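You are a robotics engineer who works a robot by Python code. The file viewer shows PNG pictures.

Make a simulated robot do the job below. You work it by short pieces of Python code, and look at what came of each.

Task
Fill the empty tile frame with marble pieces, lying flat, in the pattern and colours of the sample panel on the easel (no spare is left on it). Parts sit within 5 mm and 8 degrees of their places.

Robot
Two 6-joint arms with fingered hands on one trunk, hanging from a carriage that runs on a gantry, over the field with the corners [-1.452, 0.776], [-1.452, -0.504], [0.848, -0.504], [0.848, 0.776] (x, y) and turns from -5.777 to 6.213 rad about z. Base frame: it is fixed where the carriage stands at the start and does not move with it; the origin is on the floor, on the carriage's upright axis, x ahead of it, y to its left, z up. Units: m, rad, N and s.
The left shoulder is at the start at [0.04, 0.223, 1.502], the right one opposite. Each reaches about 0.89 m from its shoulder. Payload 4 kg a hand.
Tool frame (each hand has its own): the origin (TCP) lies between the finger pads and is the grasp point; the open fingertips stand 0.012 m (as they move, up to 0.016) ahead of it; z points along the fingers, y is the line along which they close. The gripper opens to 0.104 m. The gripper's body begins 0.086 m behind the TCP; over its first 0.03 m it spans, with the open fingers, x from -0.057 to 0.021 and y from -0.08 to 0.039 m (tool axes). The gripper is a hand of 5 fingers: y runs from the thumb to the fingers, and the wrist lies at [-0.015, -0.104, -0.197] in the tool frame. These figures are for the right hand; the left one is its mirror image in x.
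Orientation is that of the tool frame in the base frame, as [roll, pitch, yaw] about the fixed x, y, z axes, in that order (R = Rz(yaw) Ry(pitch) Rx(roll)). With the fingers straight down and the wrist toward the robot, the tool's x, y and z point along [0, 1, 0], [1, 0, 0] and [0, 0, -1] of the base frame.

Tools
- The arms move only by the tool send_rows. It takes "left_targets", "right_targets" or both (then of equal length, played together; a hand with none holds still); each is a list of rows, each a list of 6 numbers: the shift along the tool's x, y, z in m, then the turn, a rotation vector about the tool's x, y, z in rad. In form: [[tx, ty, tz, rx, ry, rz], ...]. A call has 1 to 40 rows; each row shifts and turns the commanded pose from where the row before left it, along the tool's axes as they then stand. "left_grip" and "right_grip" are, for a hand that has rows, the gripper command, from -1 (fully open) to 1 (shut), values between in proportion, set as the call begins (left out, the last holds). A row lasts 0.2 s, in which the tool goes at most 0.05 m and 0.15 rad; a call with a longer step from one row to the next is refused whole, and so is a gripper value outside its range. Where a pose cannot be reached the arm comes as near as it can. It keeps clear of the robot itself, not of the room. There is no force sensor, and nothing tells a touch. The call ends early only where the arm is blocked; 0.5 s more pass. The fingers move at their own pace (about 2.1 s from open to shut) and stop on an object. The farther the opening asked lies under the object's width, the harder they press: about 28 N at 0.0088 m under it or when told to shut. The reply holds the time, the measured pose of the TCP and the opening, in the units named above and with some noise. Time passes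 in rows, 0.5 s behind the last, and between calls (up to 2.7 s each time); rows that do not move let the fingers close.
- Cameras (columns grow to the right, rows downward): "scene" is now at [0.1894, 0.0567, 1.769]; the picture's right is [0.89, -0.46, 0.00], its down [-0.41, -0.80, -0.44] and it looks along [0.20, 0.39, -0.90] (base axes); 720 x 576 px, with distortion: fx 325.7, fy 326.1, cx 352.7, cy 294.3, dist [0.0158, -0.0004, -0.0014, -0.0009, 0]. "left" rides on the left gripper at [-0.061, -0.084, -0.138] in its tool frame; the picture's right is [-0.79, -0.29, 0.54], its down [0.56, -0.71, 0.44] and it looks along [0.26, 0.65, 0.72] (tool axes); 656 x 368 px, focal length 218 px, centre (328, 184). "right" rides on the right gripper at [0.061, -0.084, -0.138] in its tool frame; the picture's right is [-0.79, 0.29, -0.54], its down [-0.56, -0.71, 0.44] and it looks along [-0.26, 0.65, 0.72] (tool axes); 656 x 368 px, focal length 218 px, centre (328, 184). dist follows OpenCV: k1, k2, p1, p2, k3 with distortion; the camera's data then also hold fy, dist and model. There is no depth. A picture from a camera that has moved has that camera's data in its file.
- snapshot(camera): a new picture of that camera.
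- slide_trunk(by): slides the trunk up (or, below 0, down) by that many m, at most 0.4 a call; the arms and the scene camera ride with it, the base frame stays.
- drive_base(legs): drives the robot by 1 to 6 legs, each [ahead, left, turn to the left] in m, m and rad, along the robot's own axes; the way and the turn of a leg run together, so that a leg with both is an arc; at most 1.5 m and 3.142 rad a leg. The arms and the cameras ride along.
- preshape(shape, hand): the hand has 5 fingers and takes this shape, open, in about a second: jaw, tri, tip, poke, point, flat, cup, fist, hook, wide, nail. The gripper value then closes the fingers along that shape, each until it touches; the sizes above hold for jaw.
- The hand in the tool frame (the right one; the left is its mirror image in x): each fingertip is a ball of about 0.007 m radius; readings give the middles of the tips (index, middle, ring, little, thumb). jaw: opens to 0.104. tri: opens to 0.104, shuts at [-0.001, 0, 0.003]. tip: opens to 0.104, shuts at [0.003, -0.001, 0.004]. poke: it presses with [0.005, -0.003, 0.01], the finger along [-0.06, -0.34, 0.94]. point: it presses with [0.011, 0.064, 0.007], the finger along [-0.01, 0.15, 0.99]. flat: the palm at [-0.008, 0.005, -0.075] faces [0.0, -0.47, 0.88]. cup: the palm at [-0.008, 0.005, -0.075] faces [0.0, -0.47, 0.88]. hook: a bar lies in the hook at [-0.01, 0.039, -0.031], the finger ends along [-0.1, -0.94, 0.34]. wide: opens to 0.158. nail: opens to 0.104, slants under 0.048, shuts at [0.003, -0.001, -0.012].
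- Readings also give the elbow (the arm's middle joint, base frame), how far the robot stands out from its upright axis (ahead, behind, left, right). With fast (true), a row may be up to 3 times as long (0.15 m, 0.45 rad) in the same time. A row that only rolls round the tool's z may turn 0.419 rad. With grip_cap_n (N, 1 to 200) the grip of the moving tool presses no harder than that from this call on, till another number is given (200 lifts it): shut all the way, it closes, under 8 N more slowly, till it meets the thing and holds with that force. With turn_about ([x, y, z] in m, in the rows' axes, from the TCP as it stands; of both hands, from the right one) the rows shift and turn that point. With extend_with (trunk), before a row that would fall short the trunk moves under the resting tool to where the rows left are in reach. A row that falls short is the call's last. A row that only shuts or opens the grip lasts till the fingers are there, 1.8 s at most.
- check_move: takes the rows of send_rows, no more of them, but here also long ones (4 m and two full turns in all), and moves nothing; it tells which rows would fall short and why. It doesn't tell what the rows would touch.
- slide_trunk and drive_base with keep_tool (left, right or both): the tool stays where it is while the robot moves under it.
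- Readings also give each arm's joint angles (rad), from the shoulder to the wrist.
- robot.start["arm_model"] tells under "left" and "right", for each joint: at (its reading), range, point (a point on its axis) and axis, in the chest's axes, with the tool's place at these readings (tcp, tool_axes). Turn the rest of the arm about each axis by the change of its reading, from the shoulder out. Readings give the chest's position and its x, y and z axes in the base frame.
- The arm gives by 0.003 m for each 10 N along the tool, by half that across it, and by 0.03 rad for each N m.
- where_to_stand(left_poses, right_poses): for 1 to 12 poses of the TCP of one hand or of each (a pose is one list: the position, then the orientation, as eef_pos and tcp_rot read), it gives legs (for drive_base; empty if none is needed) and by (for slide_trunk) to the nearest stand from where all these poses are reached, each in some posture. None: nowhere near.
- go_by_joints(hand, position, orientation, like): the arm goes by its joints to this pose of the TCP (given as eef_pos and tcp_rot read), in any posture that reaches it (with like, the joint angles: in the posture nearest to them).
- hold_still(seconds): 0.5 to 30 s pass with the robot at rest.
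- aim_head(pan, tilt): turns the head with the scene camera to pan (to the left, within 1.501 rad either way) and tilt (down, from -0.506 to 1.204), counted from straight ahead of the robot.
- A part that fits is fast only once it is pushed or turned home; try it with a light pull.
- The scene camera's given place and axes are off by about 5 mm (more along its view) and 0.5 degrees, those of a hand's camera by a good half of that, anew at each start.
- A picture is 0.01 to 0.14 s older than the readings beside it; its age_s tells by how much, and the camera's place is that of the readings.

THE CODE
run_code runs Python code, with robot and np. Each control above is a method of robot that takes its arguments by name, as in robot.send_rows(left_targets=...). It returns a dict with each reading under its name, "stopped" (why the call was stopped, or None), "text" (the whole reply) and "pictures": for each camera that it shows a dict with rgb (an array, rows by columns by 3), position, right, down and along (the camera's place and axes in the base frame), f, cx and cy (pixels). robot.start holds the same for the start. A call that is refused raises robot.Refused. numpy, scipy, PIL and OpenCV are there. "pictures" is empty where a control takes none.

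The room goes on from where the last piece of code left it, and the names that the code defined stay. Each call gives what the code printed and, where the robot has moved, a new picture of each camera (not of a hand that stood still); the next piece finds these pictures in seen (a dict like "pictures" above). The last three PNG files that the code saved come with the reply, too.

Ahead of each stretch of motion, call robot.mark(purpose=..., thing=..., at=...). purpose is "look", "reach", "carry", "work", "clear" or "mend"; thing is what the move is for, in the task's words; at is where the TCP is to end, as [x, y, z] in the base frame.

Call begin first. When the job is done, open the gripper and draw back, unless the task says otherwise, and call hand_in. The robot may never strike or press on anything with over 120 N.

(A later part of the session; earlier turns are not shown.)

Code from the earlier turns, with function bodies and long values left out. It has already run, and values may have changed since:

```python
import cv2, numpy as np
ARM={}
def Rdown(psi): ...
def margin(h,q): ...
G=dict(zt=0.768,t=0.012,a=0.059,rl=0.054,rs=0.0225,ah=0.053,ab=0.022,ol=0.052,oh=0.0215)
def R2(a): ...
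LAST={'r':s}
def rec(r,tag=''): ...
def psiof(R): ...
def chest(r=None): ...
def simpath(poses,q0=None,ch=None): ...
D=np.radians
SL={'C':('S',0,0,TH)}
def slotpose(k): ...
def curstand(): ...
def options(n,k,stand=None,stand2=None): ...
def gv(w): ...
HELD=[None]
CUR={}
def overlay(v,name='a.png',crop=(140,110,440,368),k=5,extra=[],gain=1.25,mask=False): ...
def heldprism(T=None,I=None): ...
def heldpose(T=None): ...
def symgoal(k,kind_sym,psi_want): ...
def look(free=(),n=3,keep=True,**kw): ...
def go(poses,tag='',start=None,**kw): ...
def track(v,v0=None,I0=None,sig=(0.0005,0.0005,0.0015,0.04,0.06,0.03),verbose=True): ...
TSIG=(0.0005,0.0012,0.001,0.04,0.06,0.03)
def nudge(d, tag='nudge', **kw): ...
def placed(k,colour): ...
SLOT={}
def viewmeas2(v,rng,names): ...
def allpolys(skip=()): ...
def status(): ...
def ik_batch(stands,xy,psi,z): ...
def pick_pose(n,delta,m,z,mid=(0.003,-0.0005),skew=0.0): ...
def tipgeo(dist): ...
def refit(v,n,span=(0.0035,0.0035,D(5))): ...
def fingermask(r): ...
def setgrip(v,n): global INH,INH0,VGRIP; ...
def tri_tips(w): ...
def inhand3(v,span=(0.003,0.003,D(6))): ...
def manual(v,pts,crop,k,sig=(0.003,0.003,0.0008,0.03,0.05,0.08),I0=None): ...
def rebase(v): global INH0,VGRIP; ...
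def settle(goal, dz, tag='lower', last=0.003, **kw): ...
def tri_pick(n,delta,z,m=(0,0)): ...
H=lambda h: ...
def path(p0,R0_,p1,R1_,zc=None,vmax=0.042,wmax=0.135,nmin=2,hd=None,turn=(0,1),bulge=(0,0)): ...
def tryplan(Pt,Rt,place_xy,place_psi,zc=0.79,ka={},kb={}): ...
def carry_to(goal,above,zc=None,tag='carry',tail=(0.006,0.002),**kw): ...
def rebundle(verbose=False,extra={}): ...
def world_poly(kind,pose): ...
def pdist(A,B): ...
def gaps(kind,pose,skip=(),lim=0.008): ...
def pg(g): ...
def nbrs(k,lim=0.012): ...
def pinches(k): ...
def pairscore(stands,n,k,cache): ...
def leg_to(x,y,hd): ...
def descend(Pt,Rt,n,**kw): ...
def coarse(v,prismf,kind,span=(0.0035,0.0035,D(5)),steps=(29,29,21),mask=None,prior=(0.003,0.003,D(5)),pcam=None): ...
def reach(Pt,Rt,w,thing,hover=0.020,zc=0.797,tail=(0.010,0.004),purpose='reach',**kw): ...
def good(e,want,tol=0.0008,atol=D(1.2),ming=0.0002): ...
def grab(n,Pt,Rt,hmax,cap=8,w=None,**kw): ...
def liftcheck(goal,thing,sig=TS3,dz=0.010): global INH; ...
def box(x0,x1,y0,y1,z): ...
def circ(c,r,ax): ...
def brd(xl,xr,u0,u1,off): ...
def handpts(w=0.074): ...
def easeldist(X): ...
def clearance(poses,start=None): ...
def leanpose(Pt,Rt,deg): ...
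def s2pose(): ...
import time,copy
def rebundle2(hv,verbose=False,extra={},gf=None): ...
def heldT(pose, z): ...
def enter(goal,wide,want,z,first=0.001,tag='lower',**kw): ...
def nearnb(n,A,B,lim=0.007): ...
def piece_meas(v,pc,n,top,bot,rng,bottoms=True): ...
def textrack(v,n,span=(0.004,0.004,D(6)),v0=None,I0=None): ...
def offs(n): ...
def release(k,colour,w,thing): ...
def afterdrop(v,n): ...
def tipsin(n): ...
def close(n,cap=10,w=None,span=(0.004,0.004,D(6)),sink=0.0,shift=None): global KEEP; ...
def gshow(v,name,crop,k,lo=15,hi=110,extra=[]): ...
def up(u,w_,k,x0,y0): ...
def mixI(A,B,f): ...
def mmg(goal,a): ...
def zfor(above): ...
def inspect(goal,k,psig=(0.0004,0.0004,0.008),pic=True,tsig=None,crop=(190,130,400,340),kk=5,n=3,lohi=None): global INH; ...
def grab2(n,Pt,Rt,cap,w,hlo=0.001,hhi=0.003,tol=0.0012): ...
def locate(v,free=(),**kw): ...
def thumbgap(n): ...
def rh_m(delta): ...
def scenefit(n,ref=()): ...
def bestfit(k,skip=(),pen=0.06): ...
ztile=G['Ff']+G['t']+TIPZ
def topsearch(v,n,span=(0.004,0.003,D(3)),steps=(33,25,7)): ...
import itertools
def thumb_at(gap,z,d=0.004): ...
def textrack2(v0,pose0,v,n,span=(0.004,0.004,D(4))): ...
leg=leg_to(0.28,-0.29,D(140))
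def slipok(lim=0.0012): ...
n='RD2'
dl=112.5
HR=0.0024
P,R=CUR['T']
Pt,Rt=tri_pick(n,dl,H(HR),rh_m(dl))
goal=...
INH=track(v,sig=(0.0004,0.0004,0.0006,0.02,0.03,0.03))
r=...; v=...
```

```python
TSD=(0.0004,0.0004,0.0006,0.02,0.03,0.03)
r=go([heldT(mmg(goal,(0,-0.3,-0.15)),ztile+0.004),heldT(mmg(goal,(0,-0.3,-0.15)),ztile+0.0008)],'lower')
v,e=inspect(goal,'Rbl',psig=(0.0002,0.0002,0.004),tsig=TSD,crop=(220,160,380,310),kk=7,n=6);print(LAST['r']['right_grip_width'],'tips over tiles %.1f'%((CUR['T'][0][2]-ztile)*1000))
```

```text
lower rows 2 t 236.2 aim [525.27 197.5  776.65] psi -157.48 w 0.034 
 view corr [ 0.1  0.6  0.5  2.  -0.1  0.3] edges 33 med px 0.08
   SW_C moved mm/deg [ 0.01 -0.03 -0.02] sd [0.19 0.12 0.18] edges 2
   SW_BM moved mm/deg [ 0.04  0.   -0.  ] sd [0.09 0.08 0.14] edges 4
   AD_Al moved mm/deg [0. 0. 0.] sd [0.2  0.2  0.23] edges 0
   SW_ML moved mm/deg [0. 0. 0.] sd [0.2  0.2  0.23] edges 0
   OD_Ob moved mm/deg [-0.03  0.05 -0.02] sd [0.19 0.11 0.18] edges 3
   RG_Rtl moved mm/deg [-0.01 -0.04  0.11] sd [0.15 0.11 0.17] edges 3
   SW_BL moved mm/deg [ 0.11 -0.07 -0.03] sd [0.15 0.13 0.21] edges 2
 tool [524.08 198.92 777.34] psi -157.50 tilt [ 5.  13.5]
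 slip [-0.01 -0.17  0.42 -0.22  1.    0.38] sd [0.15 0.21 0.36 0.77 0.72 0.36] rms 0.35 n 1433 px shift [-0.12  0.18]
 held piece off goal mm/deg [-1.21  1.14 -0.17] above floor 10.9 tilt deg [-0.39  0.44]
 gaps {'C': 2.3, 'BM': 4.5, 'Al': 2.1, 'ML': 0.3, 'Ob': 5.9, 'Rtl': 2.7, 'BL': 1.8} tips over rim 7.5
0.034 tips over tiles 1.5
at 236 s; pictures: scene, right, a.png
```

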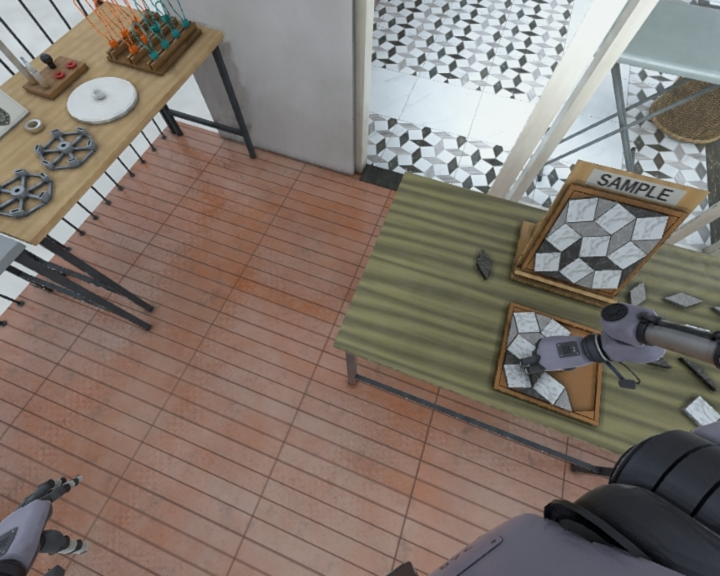

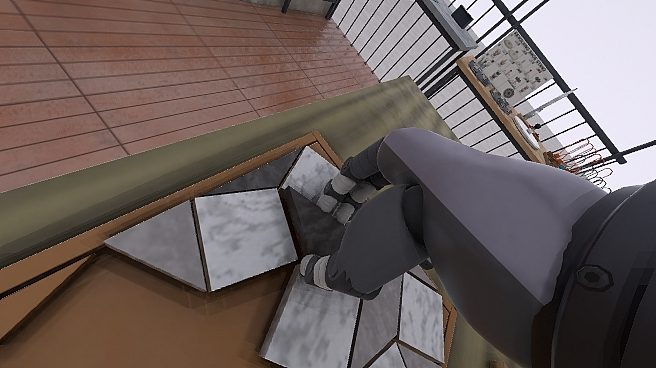

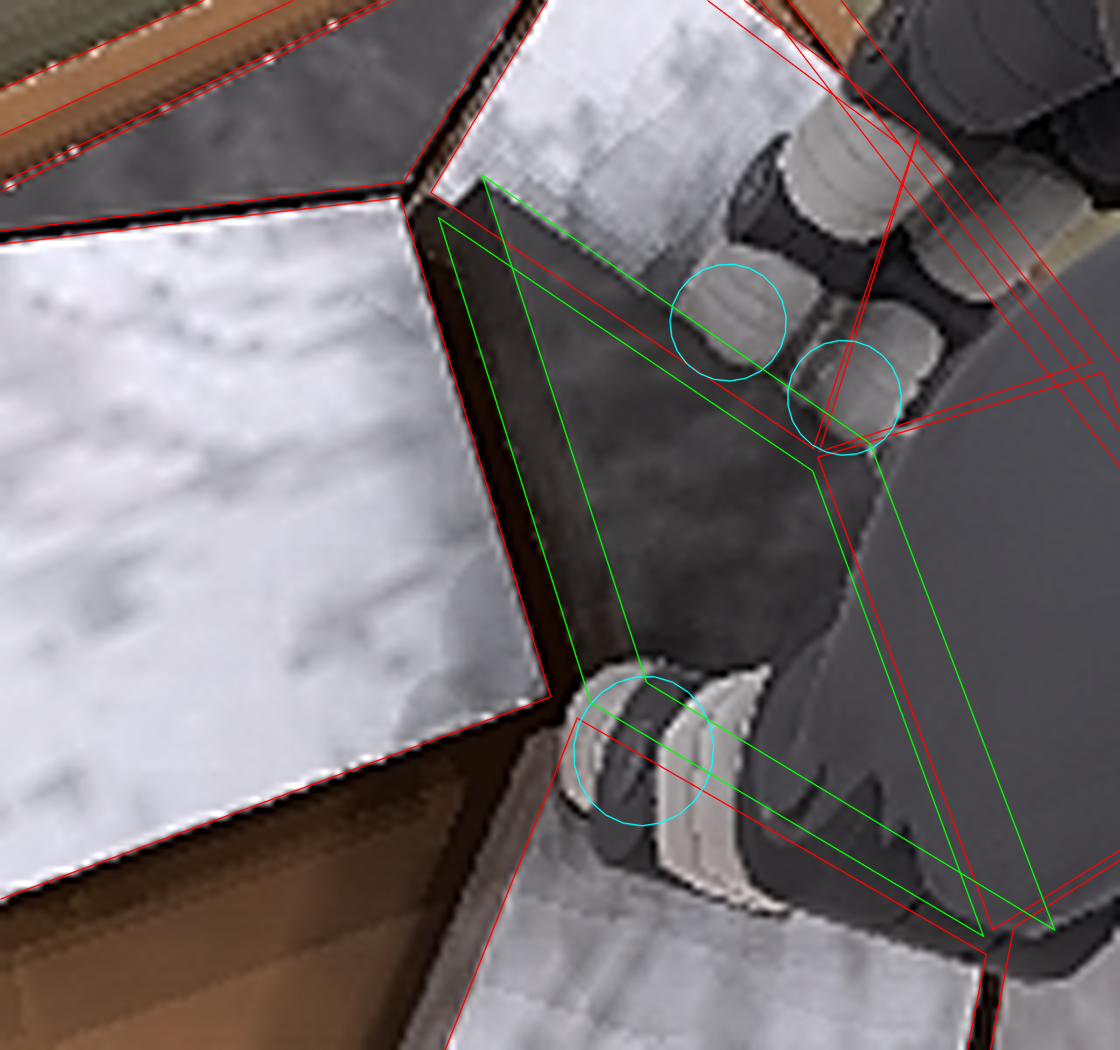

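```python
r=go([heldT(mmg(goal,(-0.25,0.35,-0.1)),CUR['T'][0][2]-0.0006)],'lower')
v,e=inspect(goal,'Rbl',psig=(0.0002,0.0002,0.004),tsig=TSD,crop=(220,160,380,310),kk=7,n=6,pic=False);print('tips over tiles %.1f'%((CUR['T'][0][2]-ztile)*1000))
g=gaps('R',heldpose()[0])
if min(g.values())>0.0011 and heldpose()[1]-G['Ff']<0.0113:
    v=release('Rbl','D',0.046,'dark rhombus, bottom left')
overlay(v,crop=(200,140,400,340),k=5,gain=1.7)
```

```text
lower rows 1 t 236.6 aim [525.05 198.13 776.74] psi -157.42 w 0.034 
 view corr [ 0.2 -0.4  0.5  0.4  1.2 -0.6] edges 33 med px 0.05
   SW_C moved mm/deg [0.09 0.   0.08] sd [0.1  0.1  0.17] edges 3
   SW_BM moved mm/deg [-0.07  0.03 -0.01] sd [0.09 0.08 0.15] edges 3
   AD_Al moved mm/deg [0. 0. 0.] sd [0.2  0.2  0.23] edges 0
   SW_ML moved mm/deg [0. 0. 0.] sd [0.2  0.2  0.23] edges 0
   OD_Ob moved mm/deg [-0.01  0.02 -0.  ] sd [0.19 0.11 0.18] edges 3
   RG_Rtl moved mm/deg [ 0.05 -0.02  0.07] sd [0.15 0.11 0.17] edges 3
   SW_BL moved mm/deg [ 0.1  -0.    0.01] sd [0.15 0.13 0.21] edges 2
 tool [525.4  198.61 777.16] psi -157.52 tilt [ 6.2 14.4]
 slip [ 0.01 -0.18  0.42 -0.18  0.98  0.41] sd [0.15 0.22 0.36 0.78 0.71 0.36] rms 0.35 n 1433 px shift [-0.14  0.17]
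 held piece off goal mm/deg [ 0.13  0.82 -0.22] above floor 10.7 tilt deg [-0.48  0.36]
 gaps {'C': 1.2, 'BM': 3.1, 'Al': 3.2, 'ML': 1.7, 'Ob': 5.4, 'Rtl': 3.5, 'BL': 2.8} tips over rim 7.3
tips over tiles 1.3
open 238.0 0.0454 [[0.0077, 0.03, 0.0038], [-0.0101, 0.03, 0.0044], [0.0003, -0.0306, 0.0035]]
 view corr [ 0.2 -0.4  0.5  0.4  1.  -0.6] edges 35 med px 0.07
 tool [525.47 198.48 777.12] psi -157.54 tilt [ 6.2 14.1]
  veining RD_Rbl [ 0.15 -1.9  -1.51] rms 0.40 n 910
  by veining [ 0.73 -0.78 -1.63]
 view corr [ 0.2 -0.4  0.4  0.9  1.1 -0.4] edges 36 med px 0.07
   RD_Rbl moved mm/deg [ 0.22 -0.12  0.2 ] sd [0.23 0.32 0.38] edges 2
   SW_C moved mm/deg [ 0.04  0.04 -0.02] sd [0.13 0.11 0.25] edges 3
   SW_BM moved mm/deg [ 0.08 -0.03  0.07] sd [0.1  0.08 0.17] edges 4
   AD_Al moved mm/deg [0. 0. 0.] sd [0.4  0.4  0.46] edges 0
   SW_ML moved mm/deg [0. 0. 0.] sd [0.4  0.4  0.46] edges 0
   SW_BL moved mm/deg [-0.03  0.   -0.09] sd [0.15 0.14 0.3 ] edges 3
   SW_C [ 0.4  -0.04  0.14]
   AG_Ab [ 1.35 -1.26 -0.08]
   SW_BM [ 0.96 -1.15 -0.37]
   AG_At [ 0.93 -1.27 -0.27]
   AD_Al [ 1.25 -0.67  1.14]
   SW_TM [ 0.53 -1.76 -0.89]
   SW_ML [ 0.09 -0.94 -0.05]
   OD_Ob [ 0.48 -0.36 -0.13]
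   OG_Ol [-1.54 -0.65  0.08]
   SW_TL [-0.89  0.66  0.12]
   RG_Rtl [-3.6  -0.67 -0.06]
   SW_BL [-0.15  0.49 -0.07]
   RD_Rbl [ 0.94 -0.9  -1.44]
 gaps {'C': 0.6, 'BM': 2.2, 'Al': 3.4, 'ML': 2.7, 'Ob': 3.5, 'Rtl': 6.0, 'BL': 1.3}
at 238 s; pictures: scene, right, a.png
```

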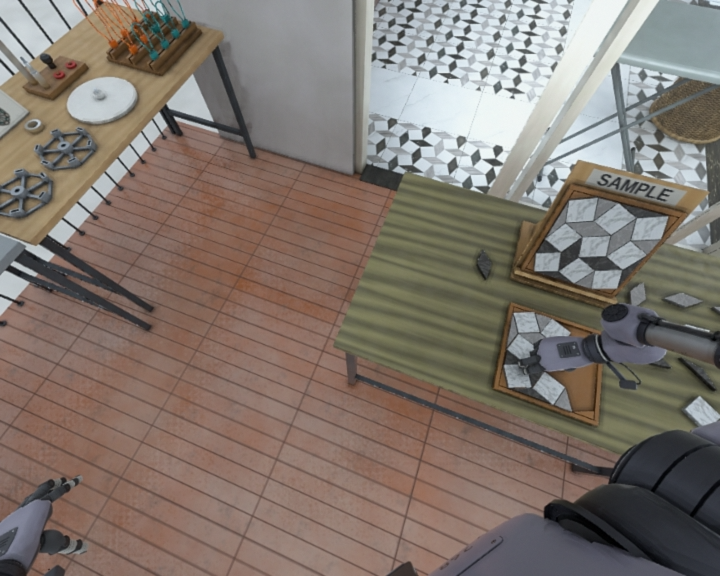

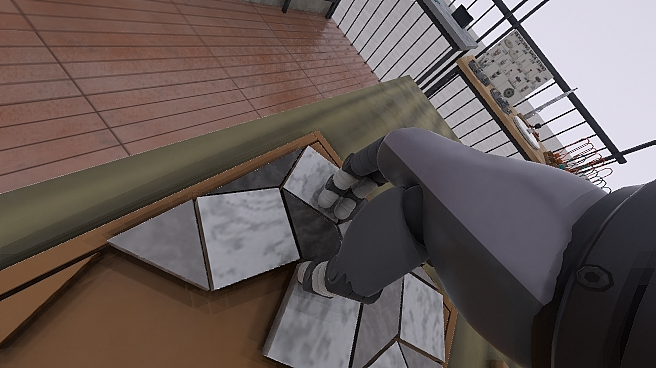

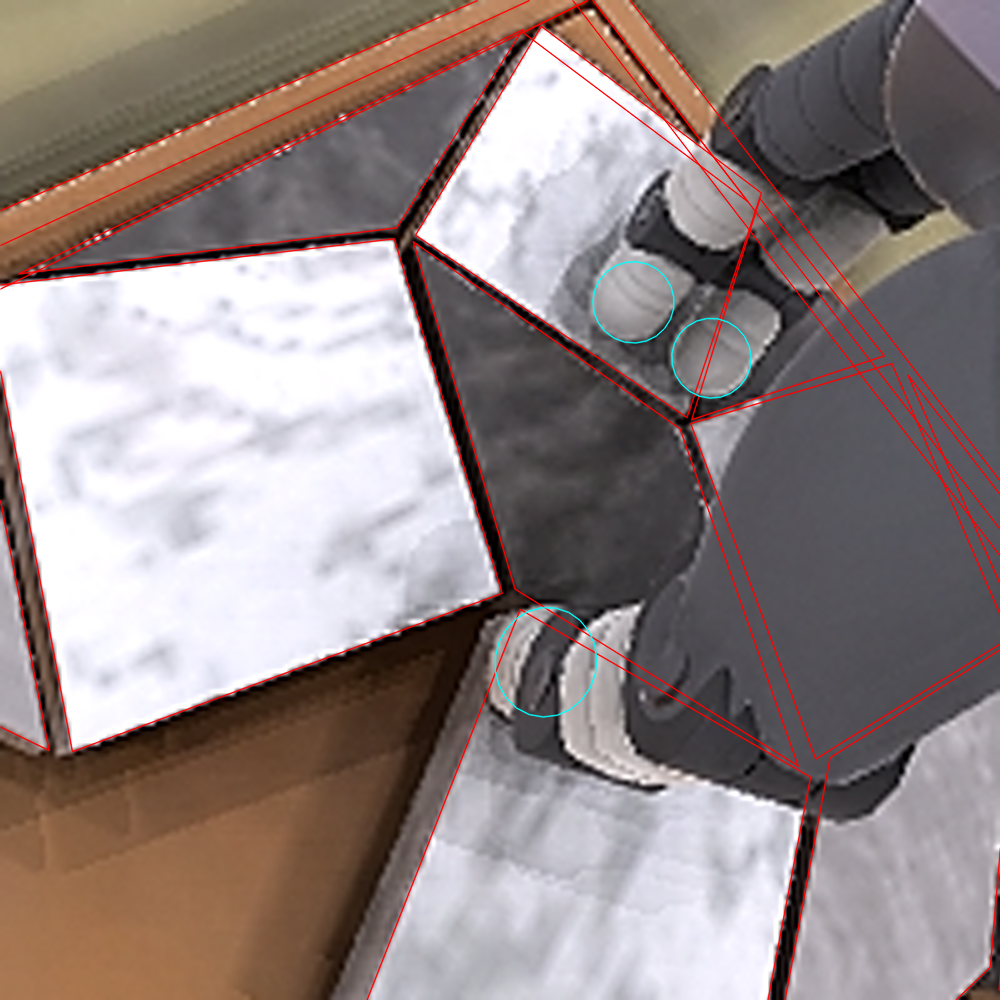

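```python
def pinches(k):
    kind=SL[k][0]
    if kind=='S': return ([0,90,180,270] if k=='C' else [90] if k in('TM','ML','BM','MR') else [0]),[0,90,180,270]
    if kind=='A': return [122,238],[0]
    if kind=='O': return [186],[0]
    return [67.5,112.5,247.5,292.5],[0,180]
pinches_strict=pinches
def pinches(k):
    ds,sy=pinches_strict(k)
    if SL[k][0]=='S': ds=[ds[0],ds[0]+180]
    return ds,sy
st=[(x,y,D(h),z) for x in np.arange(0.42,0.85,0.06) for y in (-0.30,-0.24,-0.18,-0.13) for h in range(66,141,10) for z in (1.30,1.362,1.42)]
st=[s_ for s_ in st if (lambda L:L[0]<0.28 or L[1]<0.0)(np.array(s_[:2])+R2(s_[2])@[0.357,0.482])];print(len(st))
cache={};t0=time.time();SC={}
pairs=[('AG3','Ar')]+[(s_,k) for s_ in('S5','S6','S7') for k in('MR','TR','BR')]+[(o,k) for o in('OD2','OD3') for k in('Ot','Or')]+[('RG2','Rtr'),('RG3','Rtr'),('RD3','Rbr'),('RD1','Rbr')]
for p_ in pairs: SC[p_]=pairscore(st,*p_,cache)
print(time.time()-t0)
sq=np.max([np.min([SC[(a,k)] for a,k in zip(pm,('MR','TR','BR'))],0) for pm in itertools.permutations(('S5','S6','S7'))],0)
ob=np.maximum(np.minimum(SC[('OD2','Ot')],SC[('OD3','Or')]),np.minimum(SC[('OD3','Ot')],SC[('OD2','Or')]))
M=np.array([SC[('AG3','Ar')],sq,ob,np.maximum(SC[('RG2','Rtr')],SC[('RG3','Rtr')]),np.maximum(SC[('RD3','Rbr')],SC[('RD1','Rbr')])]);tot=M.min(0)
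for i in np.argsort(-tot)[:10]:print(np.round([st[i][0],st[i][1],np.degrees(st[i][2]),st[i][3]],3),np.round(M[:,i],2),[round(SC[p_][i],2) for p_ in pairs if p_[0][0]=='O'])
```

```text
636
11.912273168563843
[ 0.42 -0.3  66.    1.3 ] [-1. -1. -1. -1. -1.] [np.float64(-1.0), np.float64(-1.0), np.float64(-1.0), np.float64(-1.0)]
[ 0.42  -0.3   66.     1.362] [-1. -1. -1. -1. -1.] [np.float64(-1.0), np.float64(-1.0), np.float64(-1.0), np.float64(-1.0)]
[ 0.42 -0.3  66.    1.42] [-1. -1. -1. -1. -1.] [np.float64(-1.0), np.float64(-1.0), np.float64(-1.0), np.float64(-1.0)]
[ 0.42 -0.3  76.    1.3 ] [-1. -1. -1. -1. -1.] [np.float64(-1.0), np.float64(-1.0), np.float64(-1.0), np.float64(-1.0)]
[ 0.42  -0.3   76.     1.362] [-1. -1. -1. -1. -1.] [np.float64(-1.0), np.float64(-1.0), np.float64(-1.0), np.float64(-1.0)]
[ 0.42 -0.3  76.    1.42] [-1. -1. -1. -1. -1.] [np.float64(-1.0), np.float64(-1.0), np.float64(-1.0), np.float64(-1.0)]
[ 0.42 -0.3  86.    1.3 ] [-1. -1. -1. -1. -1.] [np.float64(-1.0), np.float64(-1.0), np.float64(-1.0), np.float64(-1.0)]
[ 0.42  -0.3   86.     1.362] [-1. -1. -1. -1. -1.] [np.float64(-1.0), np.float64(-1.0), np.float64(-1.0), np.float64(-1.0)]
[ 0.42 -0.3  86.    1.42] [-1. -1. -1. -1. -1.] [np.float64(-1.0), np.float64(-1.0), np.float64(-1.0), np.float64(-1.0)]
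[ 0.42 -0.3  96.    1.3 ] [-1.   -1.   -1.   -1.    0.45] [np.float64(-1.0), np.float64(-1.0), np.float64(-1.0), np.float64(-1.0)]
at 238 s; pictures: none, as the robot has not moved
```

```python
for p_ in pairs:
    i=np.argmax(SC[p_]);print(p_,round(SC[p_].max(),2),int((SC[p_]>0.3).sum()),np.round([st[i][0],st[i][1],np.degrees(st[i][2]),st[i][3]],2),options(*p_,st[i])[:2])
cnt=(M>0.25).sum(0)+np.where(M>0.25,M,1).min(0)
for i in np.argsort(-cnt)[:12]:print(np.round([st[i][0],st[i][1],np.degrees(st[i][2]),st[i][3]],3),np.round(M[:,i],2),[float(round(SC[p_][i],2)) for p_ in pairs if p_[0][0]=='O'])
```

```text
('AG3', 'Ar') 0.55 14 [  0.48  -0.13 126.     1.3 ] [(4.0, 238.0, 0.0, 54.0, 58.0, 0.81, 0.3, -0.56, -1.24)]
('S5', 'MR') 0.53 183 [  0.6   -0.18 126.     1.3 ] [(26.0, 270.0, 90.0, 183.0, 157.0, 0.64, 0.41, -1.37, -1.02), (64.0, 270.0, 0.0, 93.0, 157.0, 0.59, 0.41, -0.49, -1.02)]
('S5', 'TR') 0.53 220 [  0.42  -0.18 116.     1.3 ] [(19.0, 0.0, 180.0, 3.0, 22.0, 0.75, 0.31, -1.25, -1.61), (71.0, 0.0, 270.0, 93.0, 22.0, 0.96, 0.31, -0.48, -1.61)]
('S5', 'BR') 0.53 66 [ 0.42 -0.18 96.    1.3 ] [(19.0, 180.0, 90.0, 93.0, 112.0, 0.63, 0.26, -0.76, -1.02)]
('S6', 'MR') 0.54 290 [  0.42  -0.3  106.     1.3 ] [(13.0, 90.0, 90.0, -36.0, -23.0, 0.4, 0.15, -1.6, -1.86), (13.0, 270.0, 90.0, 144.0, 157.0, 0.71, 0.67, -1.18, -1.25)]
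('S6', 'TR') 0.52 272 [  0.42  -0.3  116.     1.36] [(32.0, 0.0, 270.0, 54.0, 22.0, 0.77, 0.36, -0.58, -1.31), (58.0, 0.0, 180.0, -36.0, 22.0, 0.41, 0.36, -1.36, -1.31)]
('S6', 'BR') 0.52 145 [  0.42  -0.3  106.     1.3 ] [(32.0, 180.0, 180.0, 144.0, 112.0, 0.71, 0.51, -1.18, -0.96), (58.0, 180.0, 90.0, 54.0, 112.0, 0.92, 0.51, -0.83, -0.96)]
('S7', 'MR') 0.53 227 [ 0.42 -0.13 96.    1.3 ] [(19.0, 270.0, 90.0, 138.0, 157.0, 0.67, 0.52, -1.23, -1.33), (109.0, 270.0, 0.0, 48.0, 157.0, 0.59, 0.52, -0.57, -1.33)]
('S7', 'TR') 0.53 224 [  0.54  -0.13 106.     1.36] [(26.0, 180.0, 270.0, 228.0, 202.0, 0.25, 0.31, -1.72, -1.65), (64.0, 180.0, 180.0, 138.0, 202.0, 0.6, 0.31, -0.69, -1.65)]
('S7', 'BR') 0.53 100 [  0.54  -0.3  116.     1.3 ] [(26.0, 180.0, 180.0, 138.0, 112.0, 0.69, 0.26, -0.89, -1.0), (64.0, 180.0, 90.0, 48.0, 112.0, 0.53, 0.26, -0.74, -1.0)]
('OD2', 'Ot') 0.42 24 [  0.48  -0.13 126.     1.3 ] [(144.0, 186.0, 0.0, 240.0, 96.0, 0.38, 0.45, -1.57, -0.98)]
('OD2', 'Or') 0.2 0 [  0.48  -0.13 126.     1.36] [(234.0, 186.0, 0.0, 240.0, 6.0, 0.06, 0.12, -1.64, -1.62)]
('OD3', 'Ot') 0.55 44 [  0.48  -0.18 116.     1.3 ] [(6.0, 186.0, 0.0, 90.0, 96.0, 0.61, 0.31, -0.6, -1.03)]
('OD3', 'Or') 0.33 3 [  0.72  -0.3  136.     1.36] [(84.0, 186.0, 0.0, 90.0, 6.0, 0.51, 0.11, -0.39, -1.79)]
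('RG2', 'Rtr') 0.54 103 [  0.42  -0.13 106.     1.3 ] [(16.0, 67.5, 180.0, 142.0, 157.0, 0.72, 0.52, -1.12, -1.18), (196.0, 112.5, 0.0, 7.0, 202.0, 0.42, 0.3, -1.31, -1.71)]
('RG3', 'Rtr') 0.48 94 [  0.42  -0.13 106.     1.3 ] [(75.0, 67.5, 180.0, 83.0, 157.0, 0.67, 0.52, -0.67, -1.18)]
('RD3', 'Rbr') 0.54 182 [  0.42  -0.3  106.     1.3 ] [(16.0, 67.5, 180.0, 51.0, 67.0, 0.59, 0.13, -0.98, -1.11), (16.0, 112.5, 180.0, 96.0, 112.0, 0.76, 0.38, -0.79, -1.03)]
('RD1', 'Rbr') 0.49 30 [  0.42  -0.24 136.     1.3 ] [(72.0, 112.5, 180.0, 40.0, 112.0, 0.32, 0.07, -1.34, -0.54), (72.0, 247.5, 180.0, 175.0, 247.0, 0.68, 0.52, -1.14, -1.24)]
[  0.48  -0.13 116.     1.3 ] [ 0.43  0.42 -1.    0.54  0.34] [0.34, -1.0, 0.47, -1.0]
[  0.66   -0.24  136.      1.362] [-1.    0.34  0.27  0.43  0.43] [0.27, 0.18, 0.42, 0.31]
[  0.54  -0.18 136.     1.3 ] [ 0.55 -1.   -1.    0.54  0.54] [0.42, -1.0, -1.0, -1.0]
[  0.6    -0.18  136.      1.362] [ 0.5   0.04 -1.    0.54  0.5 ] [0.42, 0.15, -1.0, -1.0]
[  0.48  -0.13 126.     1.3 ] [ 0.55 -1.   -1.    0.54  0.5 ] [0.42, 0.18, -1.0, -1.0]
[  0.54   -0.13  136.      1.362] [ 0.52 -1.   -1.    0.49  0.54] [0.42, 0.15, -1.0, -1.0]
[  0.6   -0.18 136.     1.3 ] [ 0.5  -1.   -1.    0.54  0.46] [0.42, -1.0, -1.0, -1.0]
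[  0.42  -0.18 116.     1.3 ] [-1.    0.48 -1.    0.4   0.41] [-1.0, -1.0, -1.0, -1.0]
[  0.42  -0.13 106.     1.3 ] [-1.    0.38 -1.    0.54  0.5 ] [-1.0, -1.0, -1.0, -1.0]
[  0.42   -0.13  116.      1.362] [-1.    0.47 -1.    0.37  0.45] [-1.0, -1.0, -1.0, -1.0]
[  0.6    -0.13  136.      1.362] [ 0.37 -1.   -1.    0.54  0.48] [0.41, -1.0, -1.0, -1.0]
[  0.66   -0.18  136.      1.362] [ 0.37 -1.   -1.    0.54  0.41] [0.39, -1.0, -0.0, -1.0]
at 238 s; pictures: none, as the robot has not moved
```

```python
st=[(x,y,D(h),z) for x in np.arange(0.46,0.86,0.04) for y in (-0.36,-0.32,-0.28,-0.24,-0.20,-0.16) for h in range(120,171,7) for z in (1.28,1.32,1.362,1.40)];print(len(st))
cache={};t0=time.time();SC={}
for p_ in pairs: SC[p_]=pairscore(st,*p_,cache)
print(time.time()-t0)
sq=np.max([np.min([SC[(a,k)] for a,k in zip(pm,('MR','TR','BR'))],0) for pm in itertools.permutations(('S5','S6','S7'))],0)
rt=np.maximum(SC[('RG2','Rtr')],SC[('RG3','Rtr')]);rb=np.maximum(SC[('RD3','Rbr')],SC[('RD1','Rbr')])
def top(name,arrs,k=6):
    A=np.array(arrs);print(name)
    for i in np.argsort(-(A.min(0)+0.05*A.mean(0)))[:k]:print('  ',np.round([st[i][0],st[i][1],np.degrees(st[i][2]),st[i][3]],3),np.round(A[:,i],2))
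top('all',[SC[('AG3','Ar')],SC[('OD2','Ot')],SC[('OD3','Or')],sq,rt,rb])
top('first',[SC[('AG3','Ar')],SC[('OD2','Ot')]])
top('second',[SC[('OD3','Or')],sq,rt,rb],10)
top('OD2 Or',[SC[('OD2','Or')]])
```

```text
1920
22.18386173248291
all
   [  0.58  -0.2  127.     1.32] [0.42 0.42 0.   0.04 0.54 0.01]
   [  0.62   -0.2   134.      1.362] [-0.06  0.42  0.02  0.02  0.54  0.42]
   [  0.5   -0.16 120.     1.32] [-0.15  0.36  0.02  0.41  0.54  0.4 ]
   [  0.82  -0.24 155.     1.4 ] [-0.18  0.42  0.02  0.34  0.54  0.54]
   [  0.82  -0.2  155.     1.4 ] [ 0.47  0.42  0.27 -1.    0.54  0.54]
   [  0.54  -0.2  127.     1.32] [-1.    0.42  0.33  0.41  0.54  0.45]
first
   [  0.54  -0.2  127.     1.28] [0.55 0.42]
   [  0.54  -0.16 134.     1.32] [0.55 0.42]
   [  0.82  -0.28 155.     1.32] [0.55 0.42]
   [  0.62  -0.2  141.     1.32] [0.55 0.42]
   [  0.62  -0.24 134.     1.28] [0.55 0.42]
   [  0.66  -0.24 148.     1.32] [0.55 0.42]
second
   [  0.54  -0.2  127.     1.32] [0.33 0.41 0.54 0.45]
   [  0.58  -0.24 127.     1.32] [0.31 0.45 0.4  0.42]
   [  0.5   -0.2  120.     1.28] [0.3  0.44 0.54 0.43]
   [  0.54  -0.24 120.     1.28] [0.29 0.48 0.37 0.43]
   [  0.62  -0.2  134.     1.4 ] [0.28 0.33 0.36 0.49]
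   [  0.7    -0.24  141.      1.362] [0.28 0.03 0.54 0.48]
   [  0.54   -0.16  127.      1.362] [0.03 0.38 0.54 0.38]
   [  0.66   -0.24  134.      1.362] [0.28 0.03 0.36 0.4 ]
   [  0.82  -0.24 155.     1.4 ] [0.02 0.34 0.54 0.54]
   [  0.58   -0.2   127.      1.362] [0.02 0.35 0.54 0.33]
OD2 Or
   [  0.54   -0.16  141.      1.362] [0.25]
   [  0.62  -0.16 155.     1.4 ] [0.24]
   [  0.58  -0.16 148.     1.4 ] [0.22]
   [  0.62  -0.16 148.     1.4 ] [0.22]
   [  0.5   -0.16 127.     1.32] [0.22]
   [  0.58   -0.2   134.      1.362] [0.22]
at 238 s; pictures: none, as the robot has not moved
```

```python
st=[(x,y,D(h),z) for x in np.arange(0.48,0.63,0.02) for y in (-0.24,-0.22,-0.20,-0.18,-0.16) for h in range(118,137,3) for z in (1.28,1.295,1.31,1.325,1.34)];print(len(st))
cache={};SC={}
for p_ in pairs:
    if p_ not in (('RD1','Rbr'),('OD2','Or'),('OD3','Ot')): SC[p_]=pairscore(st,*p_,cache)
sq=np.max([np.min([SC[(a,k)] for a,k in zip(pm,('MR','TR','BR'))],0) for pm in itertools.permutations(('S5','S6','S7'))],0)
rt=np.maximum(SC[('RG2','Rtr')],SC[('RG3','Rtr')]);rb=SC[('RD3','Rbr')]
top('all',[SC[('AG3','Ar')],SC[('OD2','Ot')],SC[('OD3','Or')],sq,rt,rb],10)
top('second',[SC[('OD2','Ot')],SC[('OD3','Or')],sq,rt,rb],6)
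```

```text
1400
all
   [  0.56  -0.2  127.     1.31] [0.41 0.42 0.28 0.4  0.54 0.37]
   [  0.6   -0.22 130.     1.31] [0.42 0.42 0.27 0.35 0.54 0.34]
   [  0.58   -0.22  127.      1.295] [0.37 0.38 0.27 0.37 0.54 0.35]
   [  0.62   -0.22  133.      1.325] [0.44 0.42 0.04 0.33 0.54 0.35]
   [  0.54   -0.2   124.      1.295] [0.03 0.36 0.28 0.45 0.54 0.39]
   [  0.52  -0.18 124.     1.31] [0.03 0.4  0.29 0.41 0.54 0.43]
   [  0.5   -0.16 121.     1.31] [0.42 0.39 0.03 0.41 0.54 0.41]
   [  0.54   -0.18  127.      1.325] [0.4  0.42 0.02 0.36 0.54 0.39]
   [  0.52   -0.16  124.      1.325] [0.48 0.42 0.02 0.36 0.54 0.37]
   [  0.58   -0.2   130.      1.325] [0.44 0.42 0.02 0.36 0.54 0.35]
second
   [  0.54   -0.2   127.      1.325] [0.38 0.33 0.42 0.54 0.46]
   [  0.54  -0.2  127.     1.31] [0.42 0.3  0.42 0.54 0.45]
   [  0.5    -0.16  124.      1.325] [0.42 0.3  0.33 0.54 0.43]
   [  0.58   -0.22  130.      1.325] [0.42 0.3  0.43 0.54 0.42]
   [  0.5   -0.18 121.     1.31] [0.32 0.3  0.35 0.54 0.47]
   [  0.52  -0.2  127.     1.31] [0.37 0.3  0.37 0.54 0.37]
at 238 s; pictures: none, as the robot has not moved
```

```python
SB=(0.555,-0.2,D(127),1.31)
for p_ in [('AG3','Ar'),('OD2','Ot'),('OD3','Or'),('S5','MR'),('S6','MR'),('S7','MR'),('S5','TR'),('S6','TR'),('S7','TR'),('S5','BR'),('S6','BR'),('S7','BR'),('RG2','Rtr'),('RG3','Rtr'),('RD3','Rbr')]: print(p_,options(*p_,SB)[:3])
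P,R=CUR['T'];robot.mark(purpose='clear',thing='dark rhombus, bottom left',at=[float(P[0]),float(P[1]),0.86])
ps_=psiof(R)
r=go([(P+[0,0,0.008],R),(P+[0,0.002,0.03],R),(P+[0,0.008,0.058],R),(P+[0,0.015,0.082],R)],'up',right_grip=gv(0.043))
v=look(list(SLOT),n=5,rngs=(2.5,1.2),psig=(0.0003,0.0003,0.006));overlay(v,crop=(150,100,450,368),k=4,gain=1.3)
Pt,Rt=tri_pick('AG3',238,H(0.002),(-0.0036,-0.001));robot.mark(purpose='reach',thing='grey acute triangle',at=[*map(float,Pt)])
leg=leg_to(*SB[:3]);print(leg)
r=rec(robot.drive_base(legs=[leg]),'drive');print(r['stopped'],r['clock'],curstand())
r=rec(robot.slide_trunk(by=float(SB[3]-curstand()[3])),'slide');print(r['stopped'],r['clock'],curstand(),r['right_eef_pos'],r['left_eef_pos'])
v=look(vsig=(0.003,0.005),rngs=(5,2))
```

```text
('AG3', 'Ar') [(4.0, 238.0, 0.0, 54.0, 58.0, 0.38, 0.22, -0.55, -1.31)]
('OD2', 'Ot') [(144.0, 186.0, 0.0, 240.0, 96.0, 0.25, 0.34, -1.76, -1.03)]
('OD3', 'Or') [(84.0, 186.0, 0.0, 90.0, 6.0, 0.78, 0.07, -0.33, -1.84)]
('S5', 'MR') [(64.0, 270.0, 0.0, 93.0, 157.0, 0.61, 0.46, -0.36, -0.82), (154.0, 270.0, 270.0, 3.0, 157.0, 0.53, 0.46, -1.48, -0.82)]
('S6', 'MR') [(77.0, 270.0, 180.0, 234.0, 157.0, 0.49, 0.46, -1.26, -0.82), (103.0, 270.0, 0.0, 54.0, 157.0, 0.09, 0.46, -0.93, -0.82)]
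('S7', 'MR') [(71.0, 270.0, 180.0, 228.0, 157.0, 0.28, 0.46, -1.46, -0.82)]
('S5', 'TR') [(19.0, 0.0, 180.0, 3.0, 22.0, 0.53, 0.2, -1.48, -1.7), (71.0, 0.0, 270.0, 93.0, 22.0, 0.61, 0.2, -0.36, -1.7), (109.0, 180.0, 90.0, 93.0, 202.0, 0.61, 0.65, -0.36, -1.36)]
('S6', 'TR') [(32.0, 0.0, 270.0, 54.0, 22.0, 0.09, 0.2, -0.93, -1.7), (32.0, 180.0, 270.0, 234.0, 202.0, 0.49, 0.65, -1.26, -1.36), (148.0, 180.0, 90.0, 54.0, 202.0, 0.09, 0.65, -0.93, -1.36)]
('S7', 'TR') [(26.0, 180.0, 270.0, 228.0, 202.0, 0.28, 0.65, -1.46, -1.36), (206.0, 0.0, 90.0, 228.0, 22.0, 0.28, 0.2, -1.46, -1.7)]
('S5', 'BR') [(19.0, 180.0, 90.0, 93.0, 112.0, 0.61, 0.15, -0.36, -0.78), (109.0, 180.0, 0.0, 3.0, 112.0, 0.53, 0.15, -1.48, -0.78)]
('S6', 'BR') [(58.0, 180.0, 90.0, 54.0, 112.0, 0.09, 0.15, -0.93, -0.78), (122.0, 180.0, 270.0, 234.0, 112.0, 0.49, 0.15, -1.26, -0.78)]
('S7', 'BR') [(116.0, 180.0, 270.0, 228.0, 112.0, 0.28, 0.15, -1.46, -0.78)]
('RG2', 'Rtr') [(16.0, 67.5, 180.0, 142.0, 157.0, 0.96, 0.55, -0.87, -0.96), (16.0, 292.5, 180.0, 7.0, 22.0, 0.57, 0.05, -1.39, -1.69), (196.0, 112.5, 0.0, 7.0, 202.0, 0.57, 0.62, -1.39, -1.39)]
('RG3', 'Rtr') [(75.0, 67.5, 180.0, 83.0, 157.0, 0.9, 0.55, -0.61, -0.96)]
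('RD3', 'Rbr') [(16.0, 112.5, 180.0, 96.0, 112.0, 0.46, 0.12, -0.61, -0.88), (16.0, 247.5, 180.0, 231.0, 247.0, 0.34, 0.04, -1.67, -1.96), (196.0, 247.5, 0.0, 51.0, 247.0, 0.7, 0.04, -1.24, -1.96)]
Traceback (most recent call last):
  File "code167", line 5, in <module>
    r=go([(P+[0,0,0.008],R),(P+[0,0.002,0.03],R),(P+[0,0.008,0.058],R),(P+[0,0.015,0.082],R)],'up',right_grip=gv(0.043))
  File "code28", line 5, in go
    if not c['text'].startswith('every row is in reach'): raise RuntimeError(c['text'])
                                                          ^^^^^^^^^^^^^^^^^^^^^^^^^^^^^
RuntimeError: right hand would fall short: row 3, 4 (row 3: joint 4 at its end (1 is at the shoulder); short by 0.019 m and 0.0 rad; the last pose is in reach with the trunk moved by 0.05 m; with extend_with the robot looks for a place from which the rows are in reach)
right fingertips at the last pose, as now bent (base frame): [[0.502, 0.193, 0.855], [0.495, 0.21, 0.855], [0.523, 0.238, 0.916], [0.518, 0.253, 0.923], [0.555, 0.224, 0.857]]
at 238 s; pictures: scene
```

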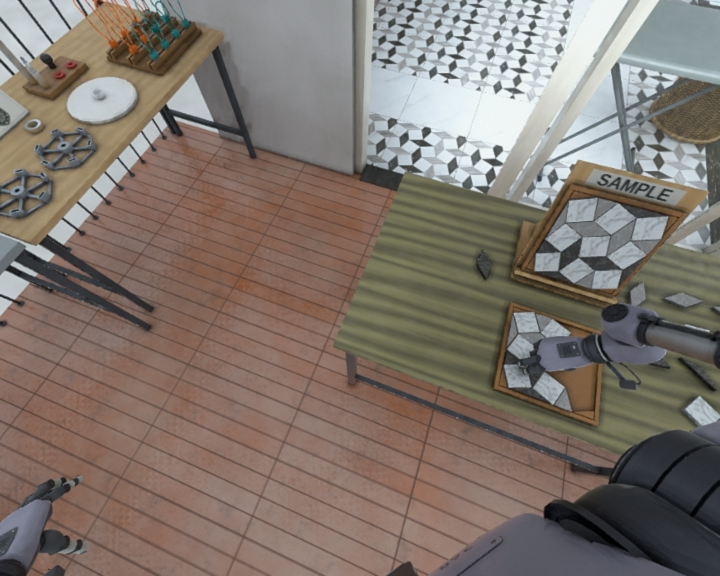

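```python
P,R=CUR['T'];Pe=np.array([0.555,0.295,0.857]);Re=Rdown(D(172))
poses=[(P+[0,0,0.008],R),(P+[0.001,0.005,0.026],Rdown(D(200)))]+[(P+(Pe-P)*[f,f,0]+[0,0,h_],Rdown(D(a))) for f,h_,a in ((0.25,0.046,194),(0.55,0.063,187),(0.85,0.075,179))]+[(Pe,Re)]
print(clearance(poses),[round(float(margin('right',q)),2) for q in simpath(poses)[0]])
robot.mark(purpose='clear',thing='dark rhombus, bottom left',at=[*map(float,Pe)])
r=go(poses,'up',right_grip=gv(0.043))
v=look(list(SLOT),n=5,rngs=(2.5,1.2),psig=(0.0003,0.0003,0.006));overlay(v,crop=(100,60,450,368),k=3,gain=1.3)
Pt,Rt=tri_pick('AG3',238,H(0.002),(-0.0036,-0.001));robot.mark(purpose='reach',thing='grey acute triangle',at=[*map(float,Pt)])
leg=leg_to(*SB[:3]);print(leg)
r=rec(robot.drive_base(legs=[leg]),'drive');print(r['stopped'],r['clock'],curstand())
r=rec(robot.slide_trunk(by=float(SB[3]-curstand()[3])),'slide');print(r['stopped'],r['clock'],curstand(),r['right_eef_pos'],r['left_eef_pos'])
v=look(vsig=(0.003,0.005),rngs=(5,2));status()
```

```text
[174 176 172 161 149 137] [0.24, 0.15, 0.0, 0.0, 0.0, 0.0]
Traceback (most recent call last):
  File "code168", line 5, in <module>
    r=go(poses,'up',right_grip=gv(0.043))
  File "code28", line 5, in go
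    if not c['text'].startswith('every row is in reach'): raise RuntimeError(c['text'])
                                                          ^^^^^^^^^^^^^^^^^^^^^^^^^^^^^
RuntimeError: right hand would fall short: row 3, 4, 5, 6 (row 3: joint 4 at its end (1 is at the shoulder); short by 0.01 m and 0.035 rad; the last pose is in reach with the trunk moved by 0.05 m; with extend_with the robot looks for a place from which the rows are in reach)
right fingertips at the last pose, as now bent (base frame): [[0.525, 0.29, 0.853], [0.528, 0.308, 0.853], [0.566, 0.318, 0.913], [0.571, 0.334, 0.92], [0.587, 0.289, 0.854]]
at 238 s; pictures: scene
```

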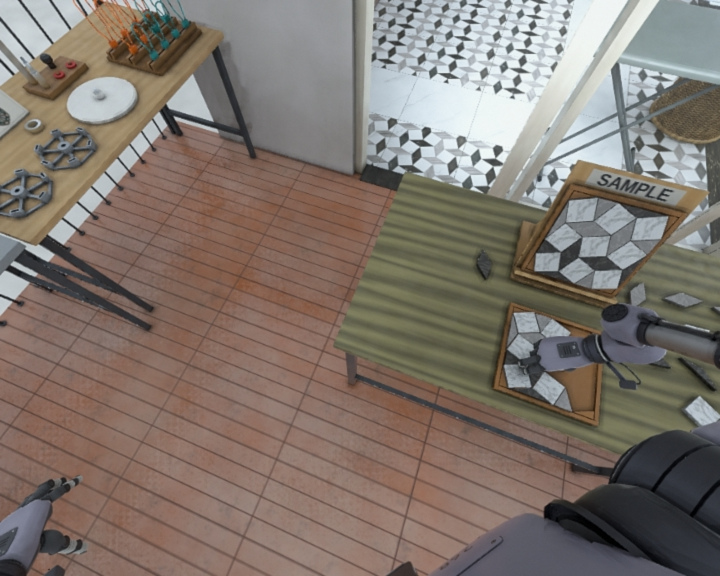

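```python
print(ARM['right']['rng'].tolist(),LAST['r']['right_joint angles']);print(np.round(simpath(poses)[0],2))
for Pe,ps_ in [((0.50,0.25,0.857),202),((0.52,0.27,0.857),215),((0.525,0.2,0.857),225),((0.56,0.30,0.857),215),((0.525,0.2,0.81),202),((0.525,0.2,0.81),210)]:
    poses=path(P,R,np.array(Pe),Rdown(D(ps_)));Q,E=simpath(poses);print(Pe,ps_,len(poses),round(min(margin('right',q) for q in Q),2),np.round(Q[-1],2))
```

```text
[[-1.15192, 2.96706], [-0.19, 2.56563], [0.0, 0.0], [0.03491, 2.51327], [-2.86234, 2.86234], [-2.00713, 2.00713], [-3.00197, 3.00197]] [-0.878, 1.194, 0.0, 1.452, 2.353, -0.724, -2.089]
[[-0.91  1.24  0.    1.47  2.42 -0.7  -2.12]
 [-1.    1.34  0.    1.46  2.66 -0.68 -2.22]
 [-1.11  1.47  0.    1.39  2.86 -0.69 -2.37]
 [-1.15  1.56  0.    1.27  2.86 -0.76 -2.42]
 [-1.15  1.61  0.    1.15  2.86 -0.81 -2.37]
 [-1.15  1.65  0.    1.08  2.86 -0.81 -2.33]]
(0.5, 0.25, 0.857) 202 8 0.0 [-1.15  1.69  0.    1.36  2.86 -0.77 -2.47]
(0.52, 0.27, 0.857) 215 8 0.0 [-0.9   1.48  0.    1.35  2.59 -0.95 -2.26]
(0.525, 0.2, 0.857) 225 9 0.0 [-1.15  1.74  0.    1.51  2.86 -0.73 -2.64]
(0.56, 0.3, 0.857) 215 9 0.0 [-0.67  1.33  0.    1.14  2.36 -1.18 -2.23]
(0.525, 0.2, 0.81) 202 4 0.11 [-1.05  1.39  0.    1.48  2.73 -0.67 -2.28]
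(0.525, 0.2, 0.81) 210 5 0.1 [-0.99  1.37  0.    1.49  2.55 -0.74 -2.25]
at 238 s; pictures: none, as the robot has not moved
```

```python
P,R=CUR['T'];robot.mark(purpose='clear',thing='dark rhombus, bottom left',at=[float(P[0]),float(P[1]),0.803])
r=go([(P+[0,0,0.007],R),(P+[0,0.002,0.018],R),(P+[0,0.008,0.026],R)],'up',right_grip=gv(0.043))
v=look(list(SLOT),n=5,rngs=(2.5,1.2),psig=(0.0002,0.0002,0.004))
Pt,Rt=tri_pick('AG3',238,H(0.002),(-0.0036,-0.001));robot.mark(purpose='reach',thing='grey acute triangle',at=[*map(float,Pt)])
leg=leg_to(*SB[:3]);print(leg)
r=rec(robot.drive_base(legs=[leg]),'drive');print(r['stopped'],r['clock'],curstand(),r['right_eef_pos'],r['left_eef_pos'])
v=look(vsig=(0.003,0.005),rngs=(5,2));P,R=CUR['T']
for kw in [dict(),dict(turn=(0.3,1)),dict(turn=(0,0.6)),dict(turn=(0.4,1),bulge=(-0.05,0.03)),dict(turn=(0.2,1),bulge=(0.05,0))]:
    poses=path(P,R,Pt+[0,0,0.072],Rt,**kw);Q,E=simpath(poses);print(kw,len(poses),round(min(margin('right',q) for q in Q),2),np.round([Q[:,5].min(),Q[:,5].max()],2),'%.4f'%E.max(),'step %.2f'%np.abs(np.diff(Q,axis=0)).max(),np.round(Q[-1],2))
```

```text
up rows 3 t 238.9 aim [525.5  206.48 803.17] psi -157.53 w 0.0428 
 view corr [-0.6  0.4 -0.2 -1.1  2.  -0.6] edges 44 med px 0.07
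   SW_C moved mm/deg [-0.13 -0.1  -0.11] sd [0.09 0.1  0.16] edges 4
   AG_Ab moved mm/deg [ 0.6  -0.04 -0.08] sd [0.13 0.09 0.18] edges 3
   SW_BM moved mm/deg [-0.21 -0.02  0.06] sd [0.11 0.08 0.16] edges 4
   AG_At moved mm/deg [-0.    0.11 -0.02] sd [0.13 0.17 0.21] edges 2
   AD_Al moved mm/deg [-0.09 -0.02  0.  ] sd [0.2  0.18 0.23] edges 2
   SW_TM moved mm/deg [ 0.01 -0.01 -0.01] sd [0.14 0.13 0.21] edges 2
   SW_ML moved mm/deg [0.04 0.02 0.03] sd [0.15 0.14 0.22] edges 2
   OD_Ob moved mm/deg [-0.08  0.03 -0.04] sd [0.19 0.12 0.19] edges 3
   OG_Ol moved mm/deg [ 0.02 -0.02 -0.01] sd [0.16 0.19 0.21] edges 2
   SW_TL moved mm/deg [-0.08  0.1   0.02] sd [0.13 0.13 0.2 ] edges 4
   RG_Rtl moved mm/deg [-0.08 -0.07 -0.1 ] sd [0.16 0.12 0.19] edges 2
   SW_BL moved mm/deg [-0.04 -0.08 -0.03] sd [0.13 0.12 0.19] edges 4
   RD_Rbl moved mm/deg [-0.1  -0.02  0.02] sd [0.14 0.18 0.21] edges 4
 tool [525.22 205.22 803.4 ] psi -157.62 tilt [ 6.  17.2]
[-0.1244128950832464, -0.26360423766419655, -0.22607370426266993]
None 241.1 (np.float64(0.5502), np.float64(-0.2071), np.float64(2.20035722336739), np.float64(1.361)) [0.91, 0.2156, 0.8032] [-0.0468, -0.2039, 0.8949]
 view corr [ 1.6 -0.   0.4 -0.7  0.   1.3] edges 58 med px 0.22
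 tool [909.02 215.47 803.46] psi -171.47 tilt [10.3 12.3]
{} 20 0.0 [-0.68 -0.08] 0.1041 step 1.35 [ 0.37  0.8   0.    0.46  0.32 -0.61  0.81]
{'turn': (0.3, 1)} 23 0.0 [-1.04 -0.35] 0.0721 step 0.36 [ 0.37  0.8   0.    0.46  0.32 -0.61  0.81]
{'turn': (0, 0.6)} 24 0.0 [-0.67  0.89] 0.3693 step 1.70 [ 0.29  1.05  0.    0.61  2.86  0.78 -2.51]
{'turn': (0.4, 1), 'bulge': (-0.05, 0.03)} 24 0.0 [-1.27 -0.49] 0.0730 step 0.36 [ 0.37  0.8   0.    0.46  0.32 -0.61  0.81]
{'turn': (0.2, 1), 'bulge': (0.05, 0)} 23 0.0 [-0.98 -0.35] 0.0678 step 0.40 [ 0.37  0.8   0.    0.46  0.32 -0.61  0.81]
at 241 s; pictures: scene, right, left
```

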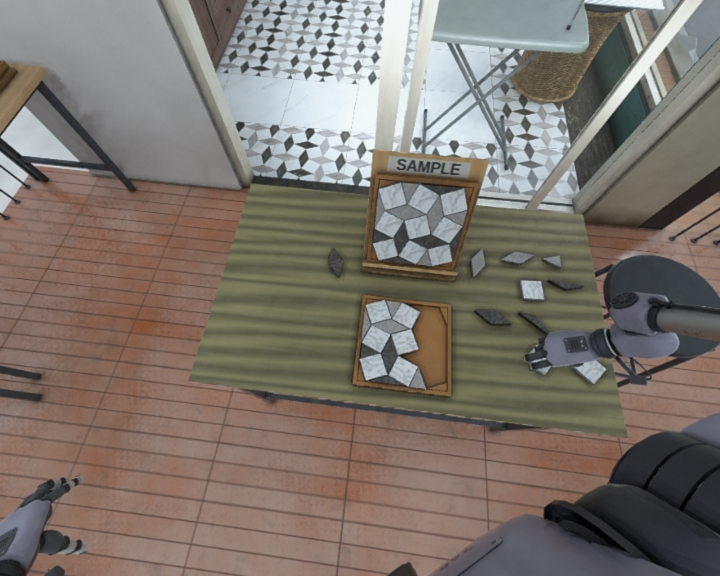

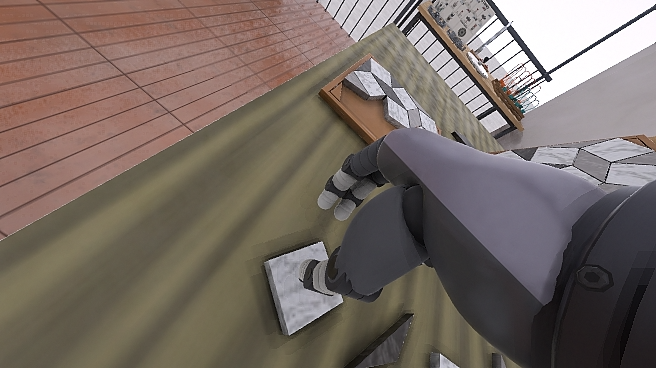

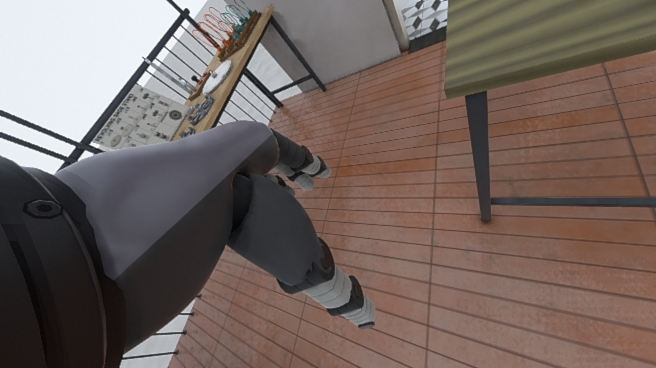

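```python
def autokw(P,R,Pt,Rt,zc=None,q0=None,ch=None,show_=3,zs=(0,)):
    res=[]
    for turn in ((0,1),(0,0.65),(0.35,1),(0.6,1),(0,0.4)):
        for bul in ((0,0),(0,0.05),(0,-0.05),(0.05,0),(-0.05,0),(0,0.1),(-0.1,0),(0,-0.1)):
            poses=path(P,R,Pt,Rt,zc=zc,turn=turn,bulge=bul);Q,E=simpath(poses,q0,ch)
            if E.max()>5e-4: continue
            m=min(margin('right',q) for q in Q);Q0=np.r_[[LAST['r']['right_joint angles'] if q0 is None else q0],Q];stp=np.abs(np.diff(Q0,axis=0)).max();cl=clearance(poses,(P,R)).min()
            res.append((min(m,0.15)*10-0.06*len(poses)-3*max(0,stp-0.3)-max(0,30-cl)*0.1-3*np.hypot(*bul)-(2 if Q[:,5].max()>-0.2 else 0),dict(turn=turn,bulge=bul),len(poses),round(float(m),2),round(float(stp),2),int(cl),round(float(Q[:,5].max()),2),Q[-1]))
    res.sort(key=lambda a:-a[0])
    for a in res[:show_]:print('  ',a[1:7])
    return (res[0][1],res[0][7]) if res else (None,None)
c_,Cx_=chest();CH2=(c_+[0,0,1.31-c_[2]],Cx_);t0=time.time()
MO=(0.0033,0.0026);Pt,Rt=tri_pick('OD2',186,H(0.0024),MO);P,R=CUR['T']
kw,q1=autokw(P,R,Pt+[0,0,0.071],Rt);print(time.time()-t0)
sp=slotpose('Ot');kw2,q2=autokw(Pt+[0,0,0.008],Rt,np.r_[sp[:2],0.785],Rdown(D(96)),zc=0.79,q0=q1,ch=CH2)
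```

```text
2.7228827476501465
   ({'turn': (0, 1), 'bulge': (0, 0)}, 22, 0.2, 1.34, 37, -0.57)
   ({'turn': (0.35, 1), 'bulge': (0, 0)}, 24, 0.2, 1.34, 37, -0.75)
   ({'turn': (0, 0.65), 'bulge': (0, 0)}, 24, 0.2, 1.34, 41, -0.27)
at 241 s; pictures: none, as the robot has not moved
```

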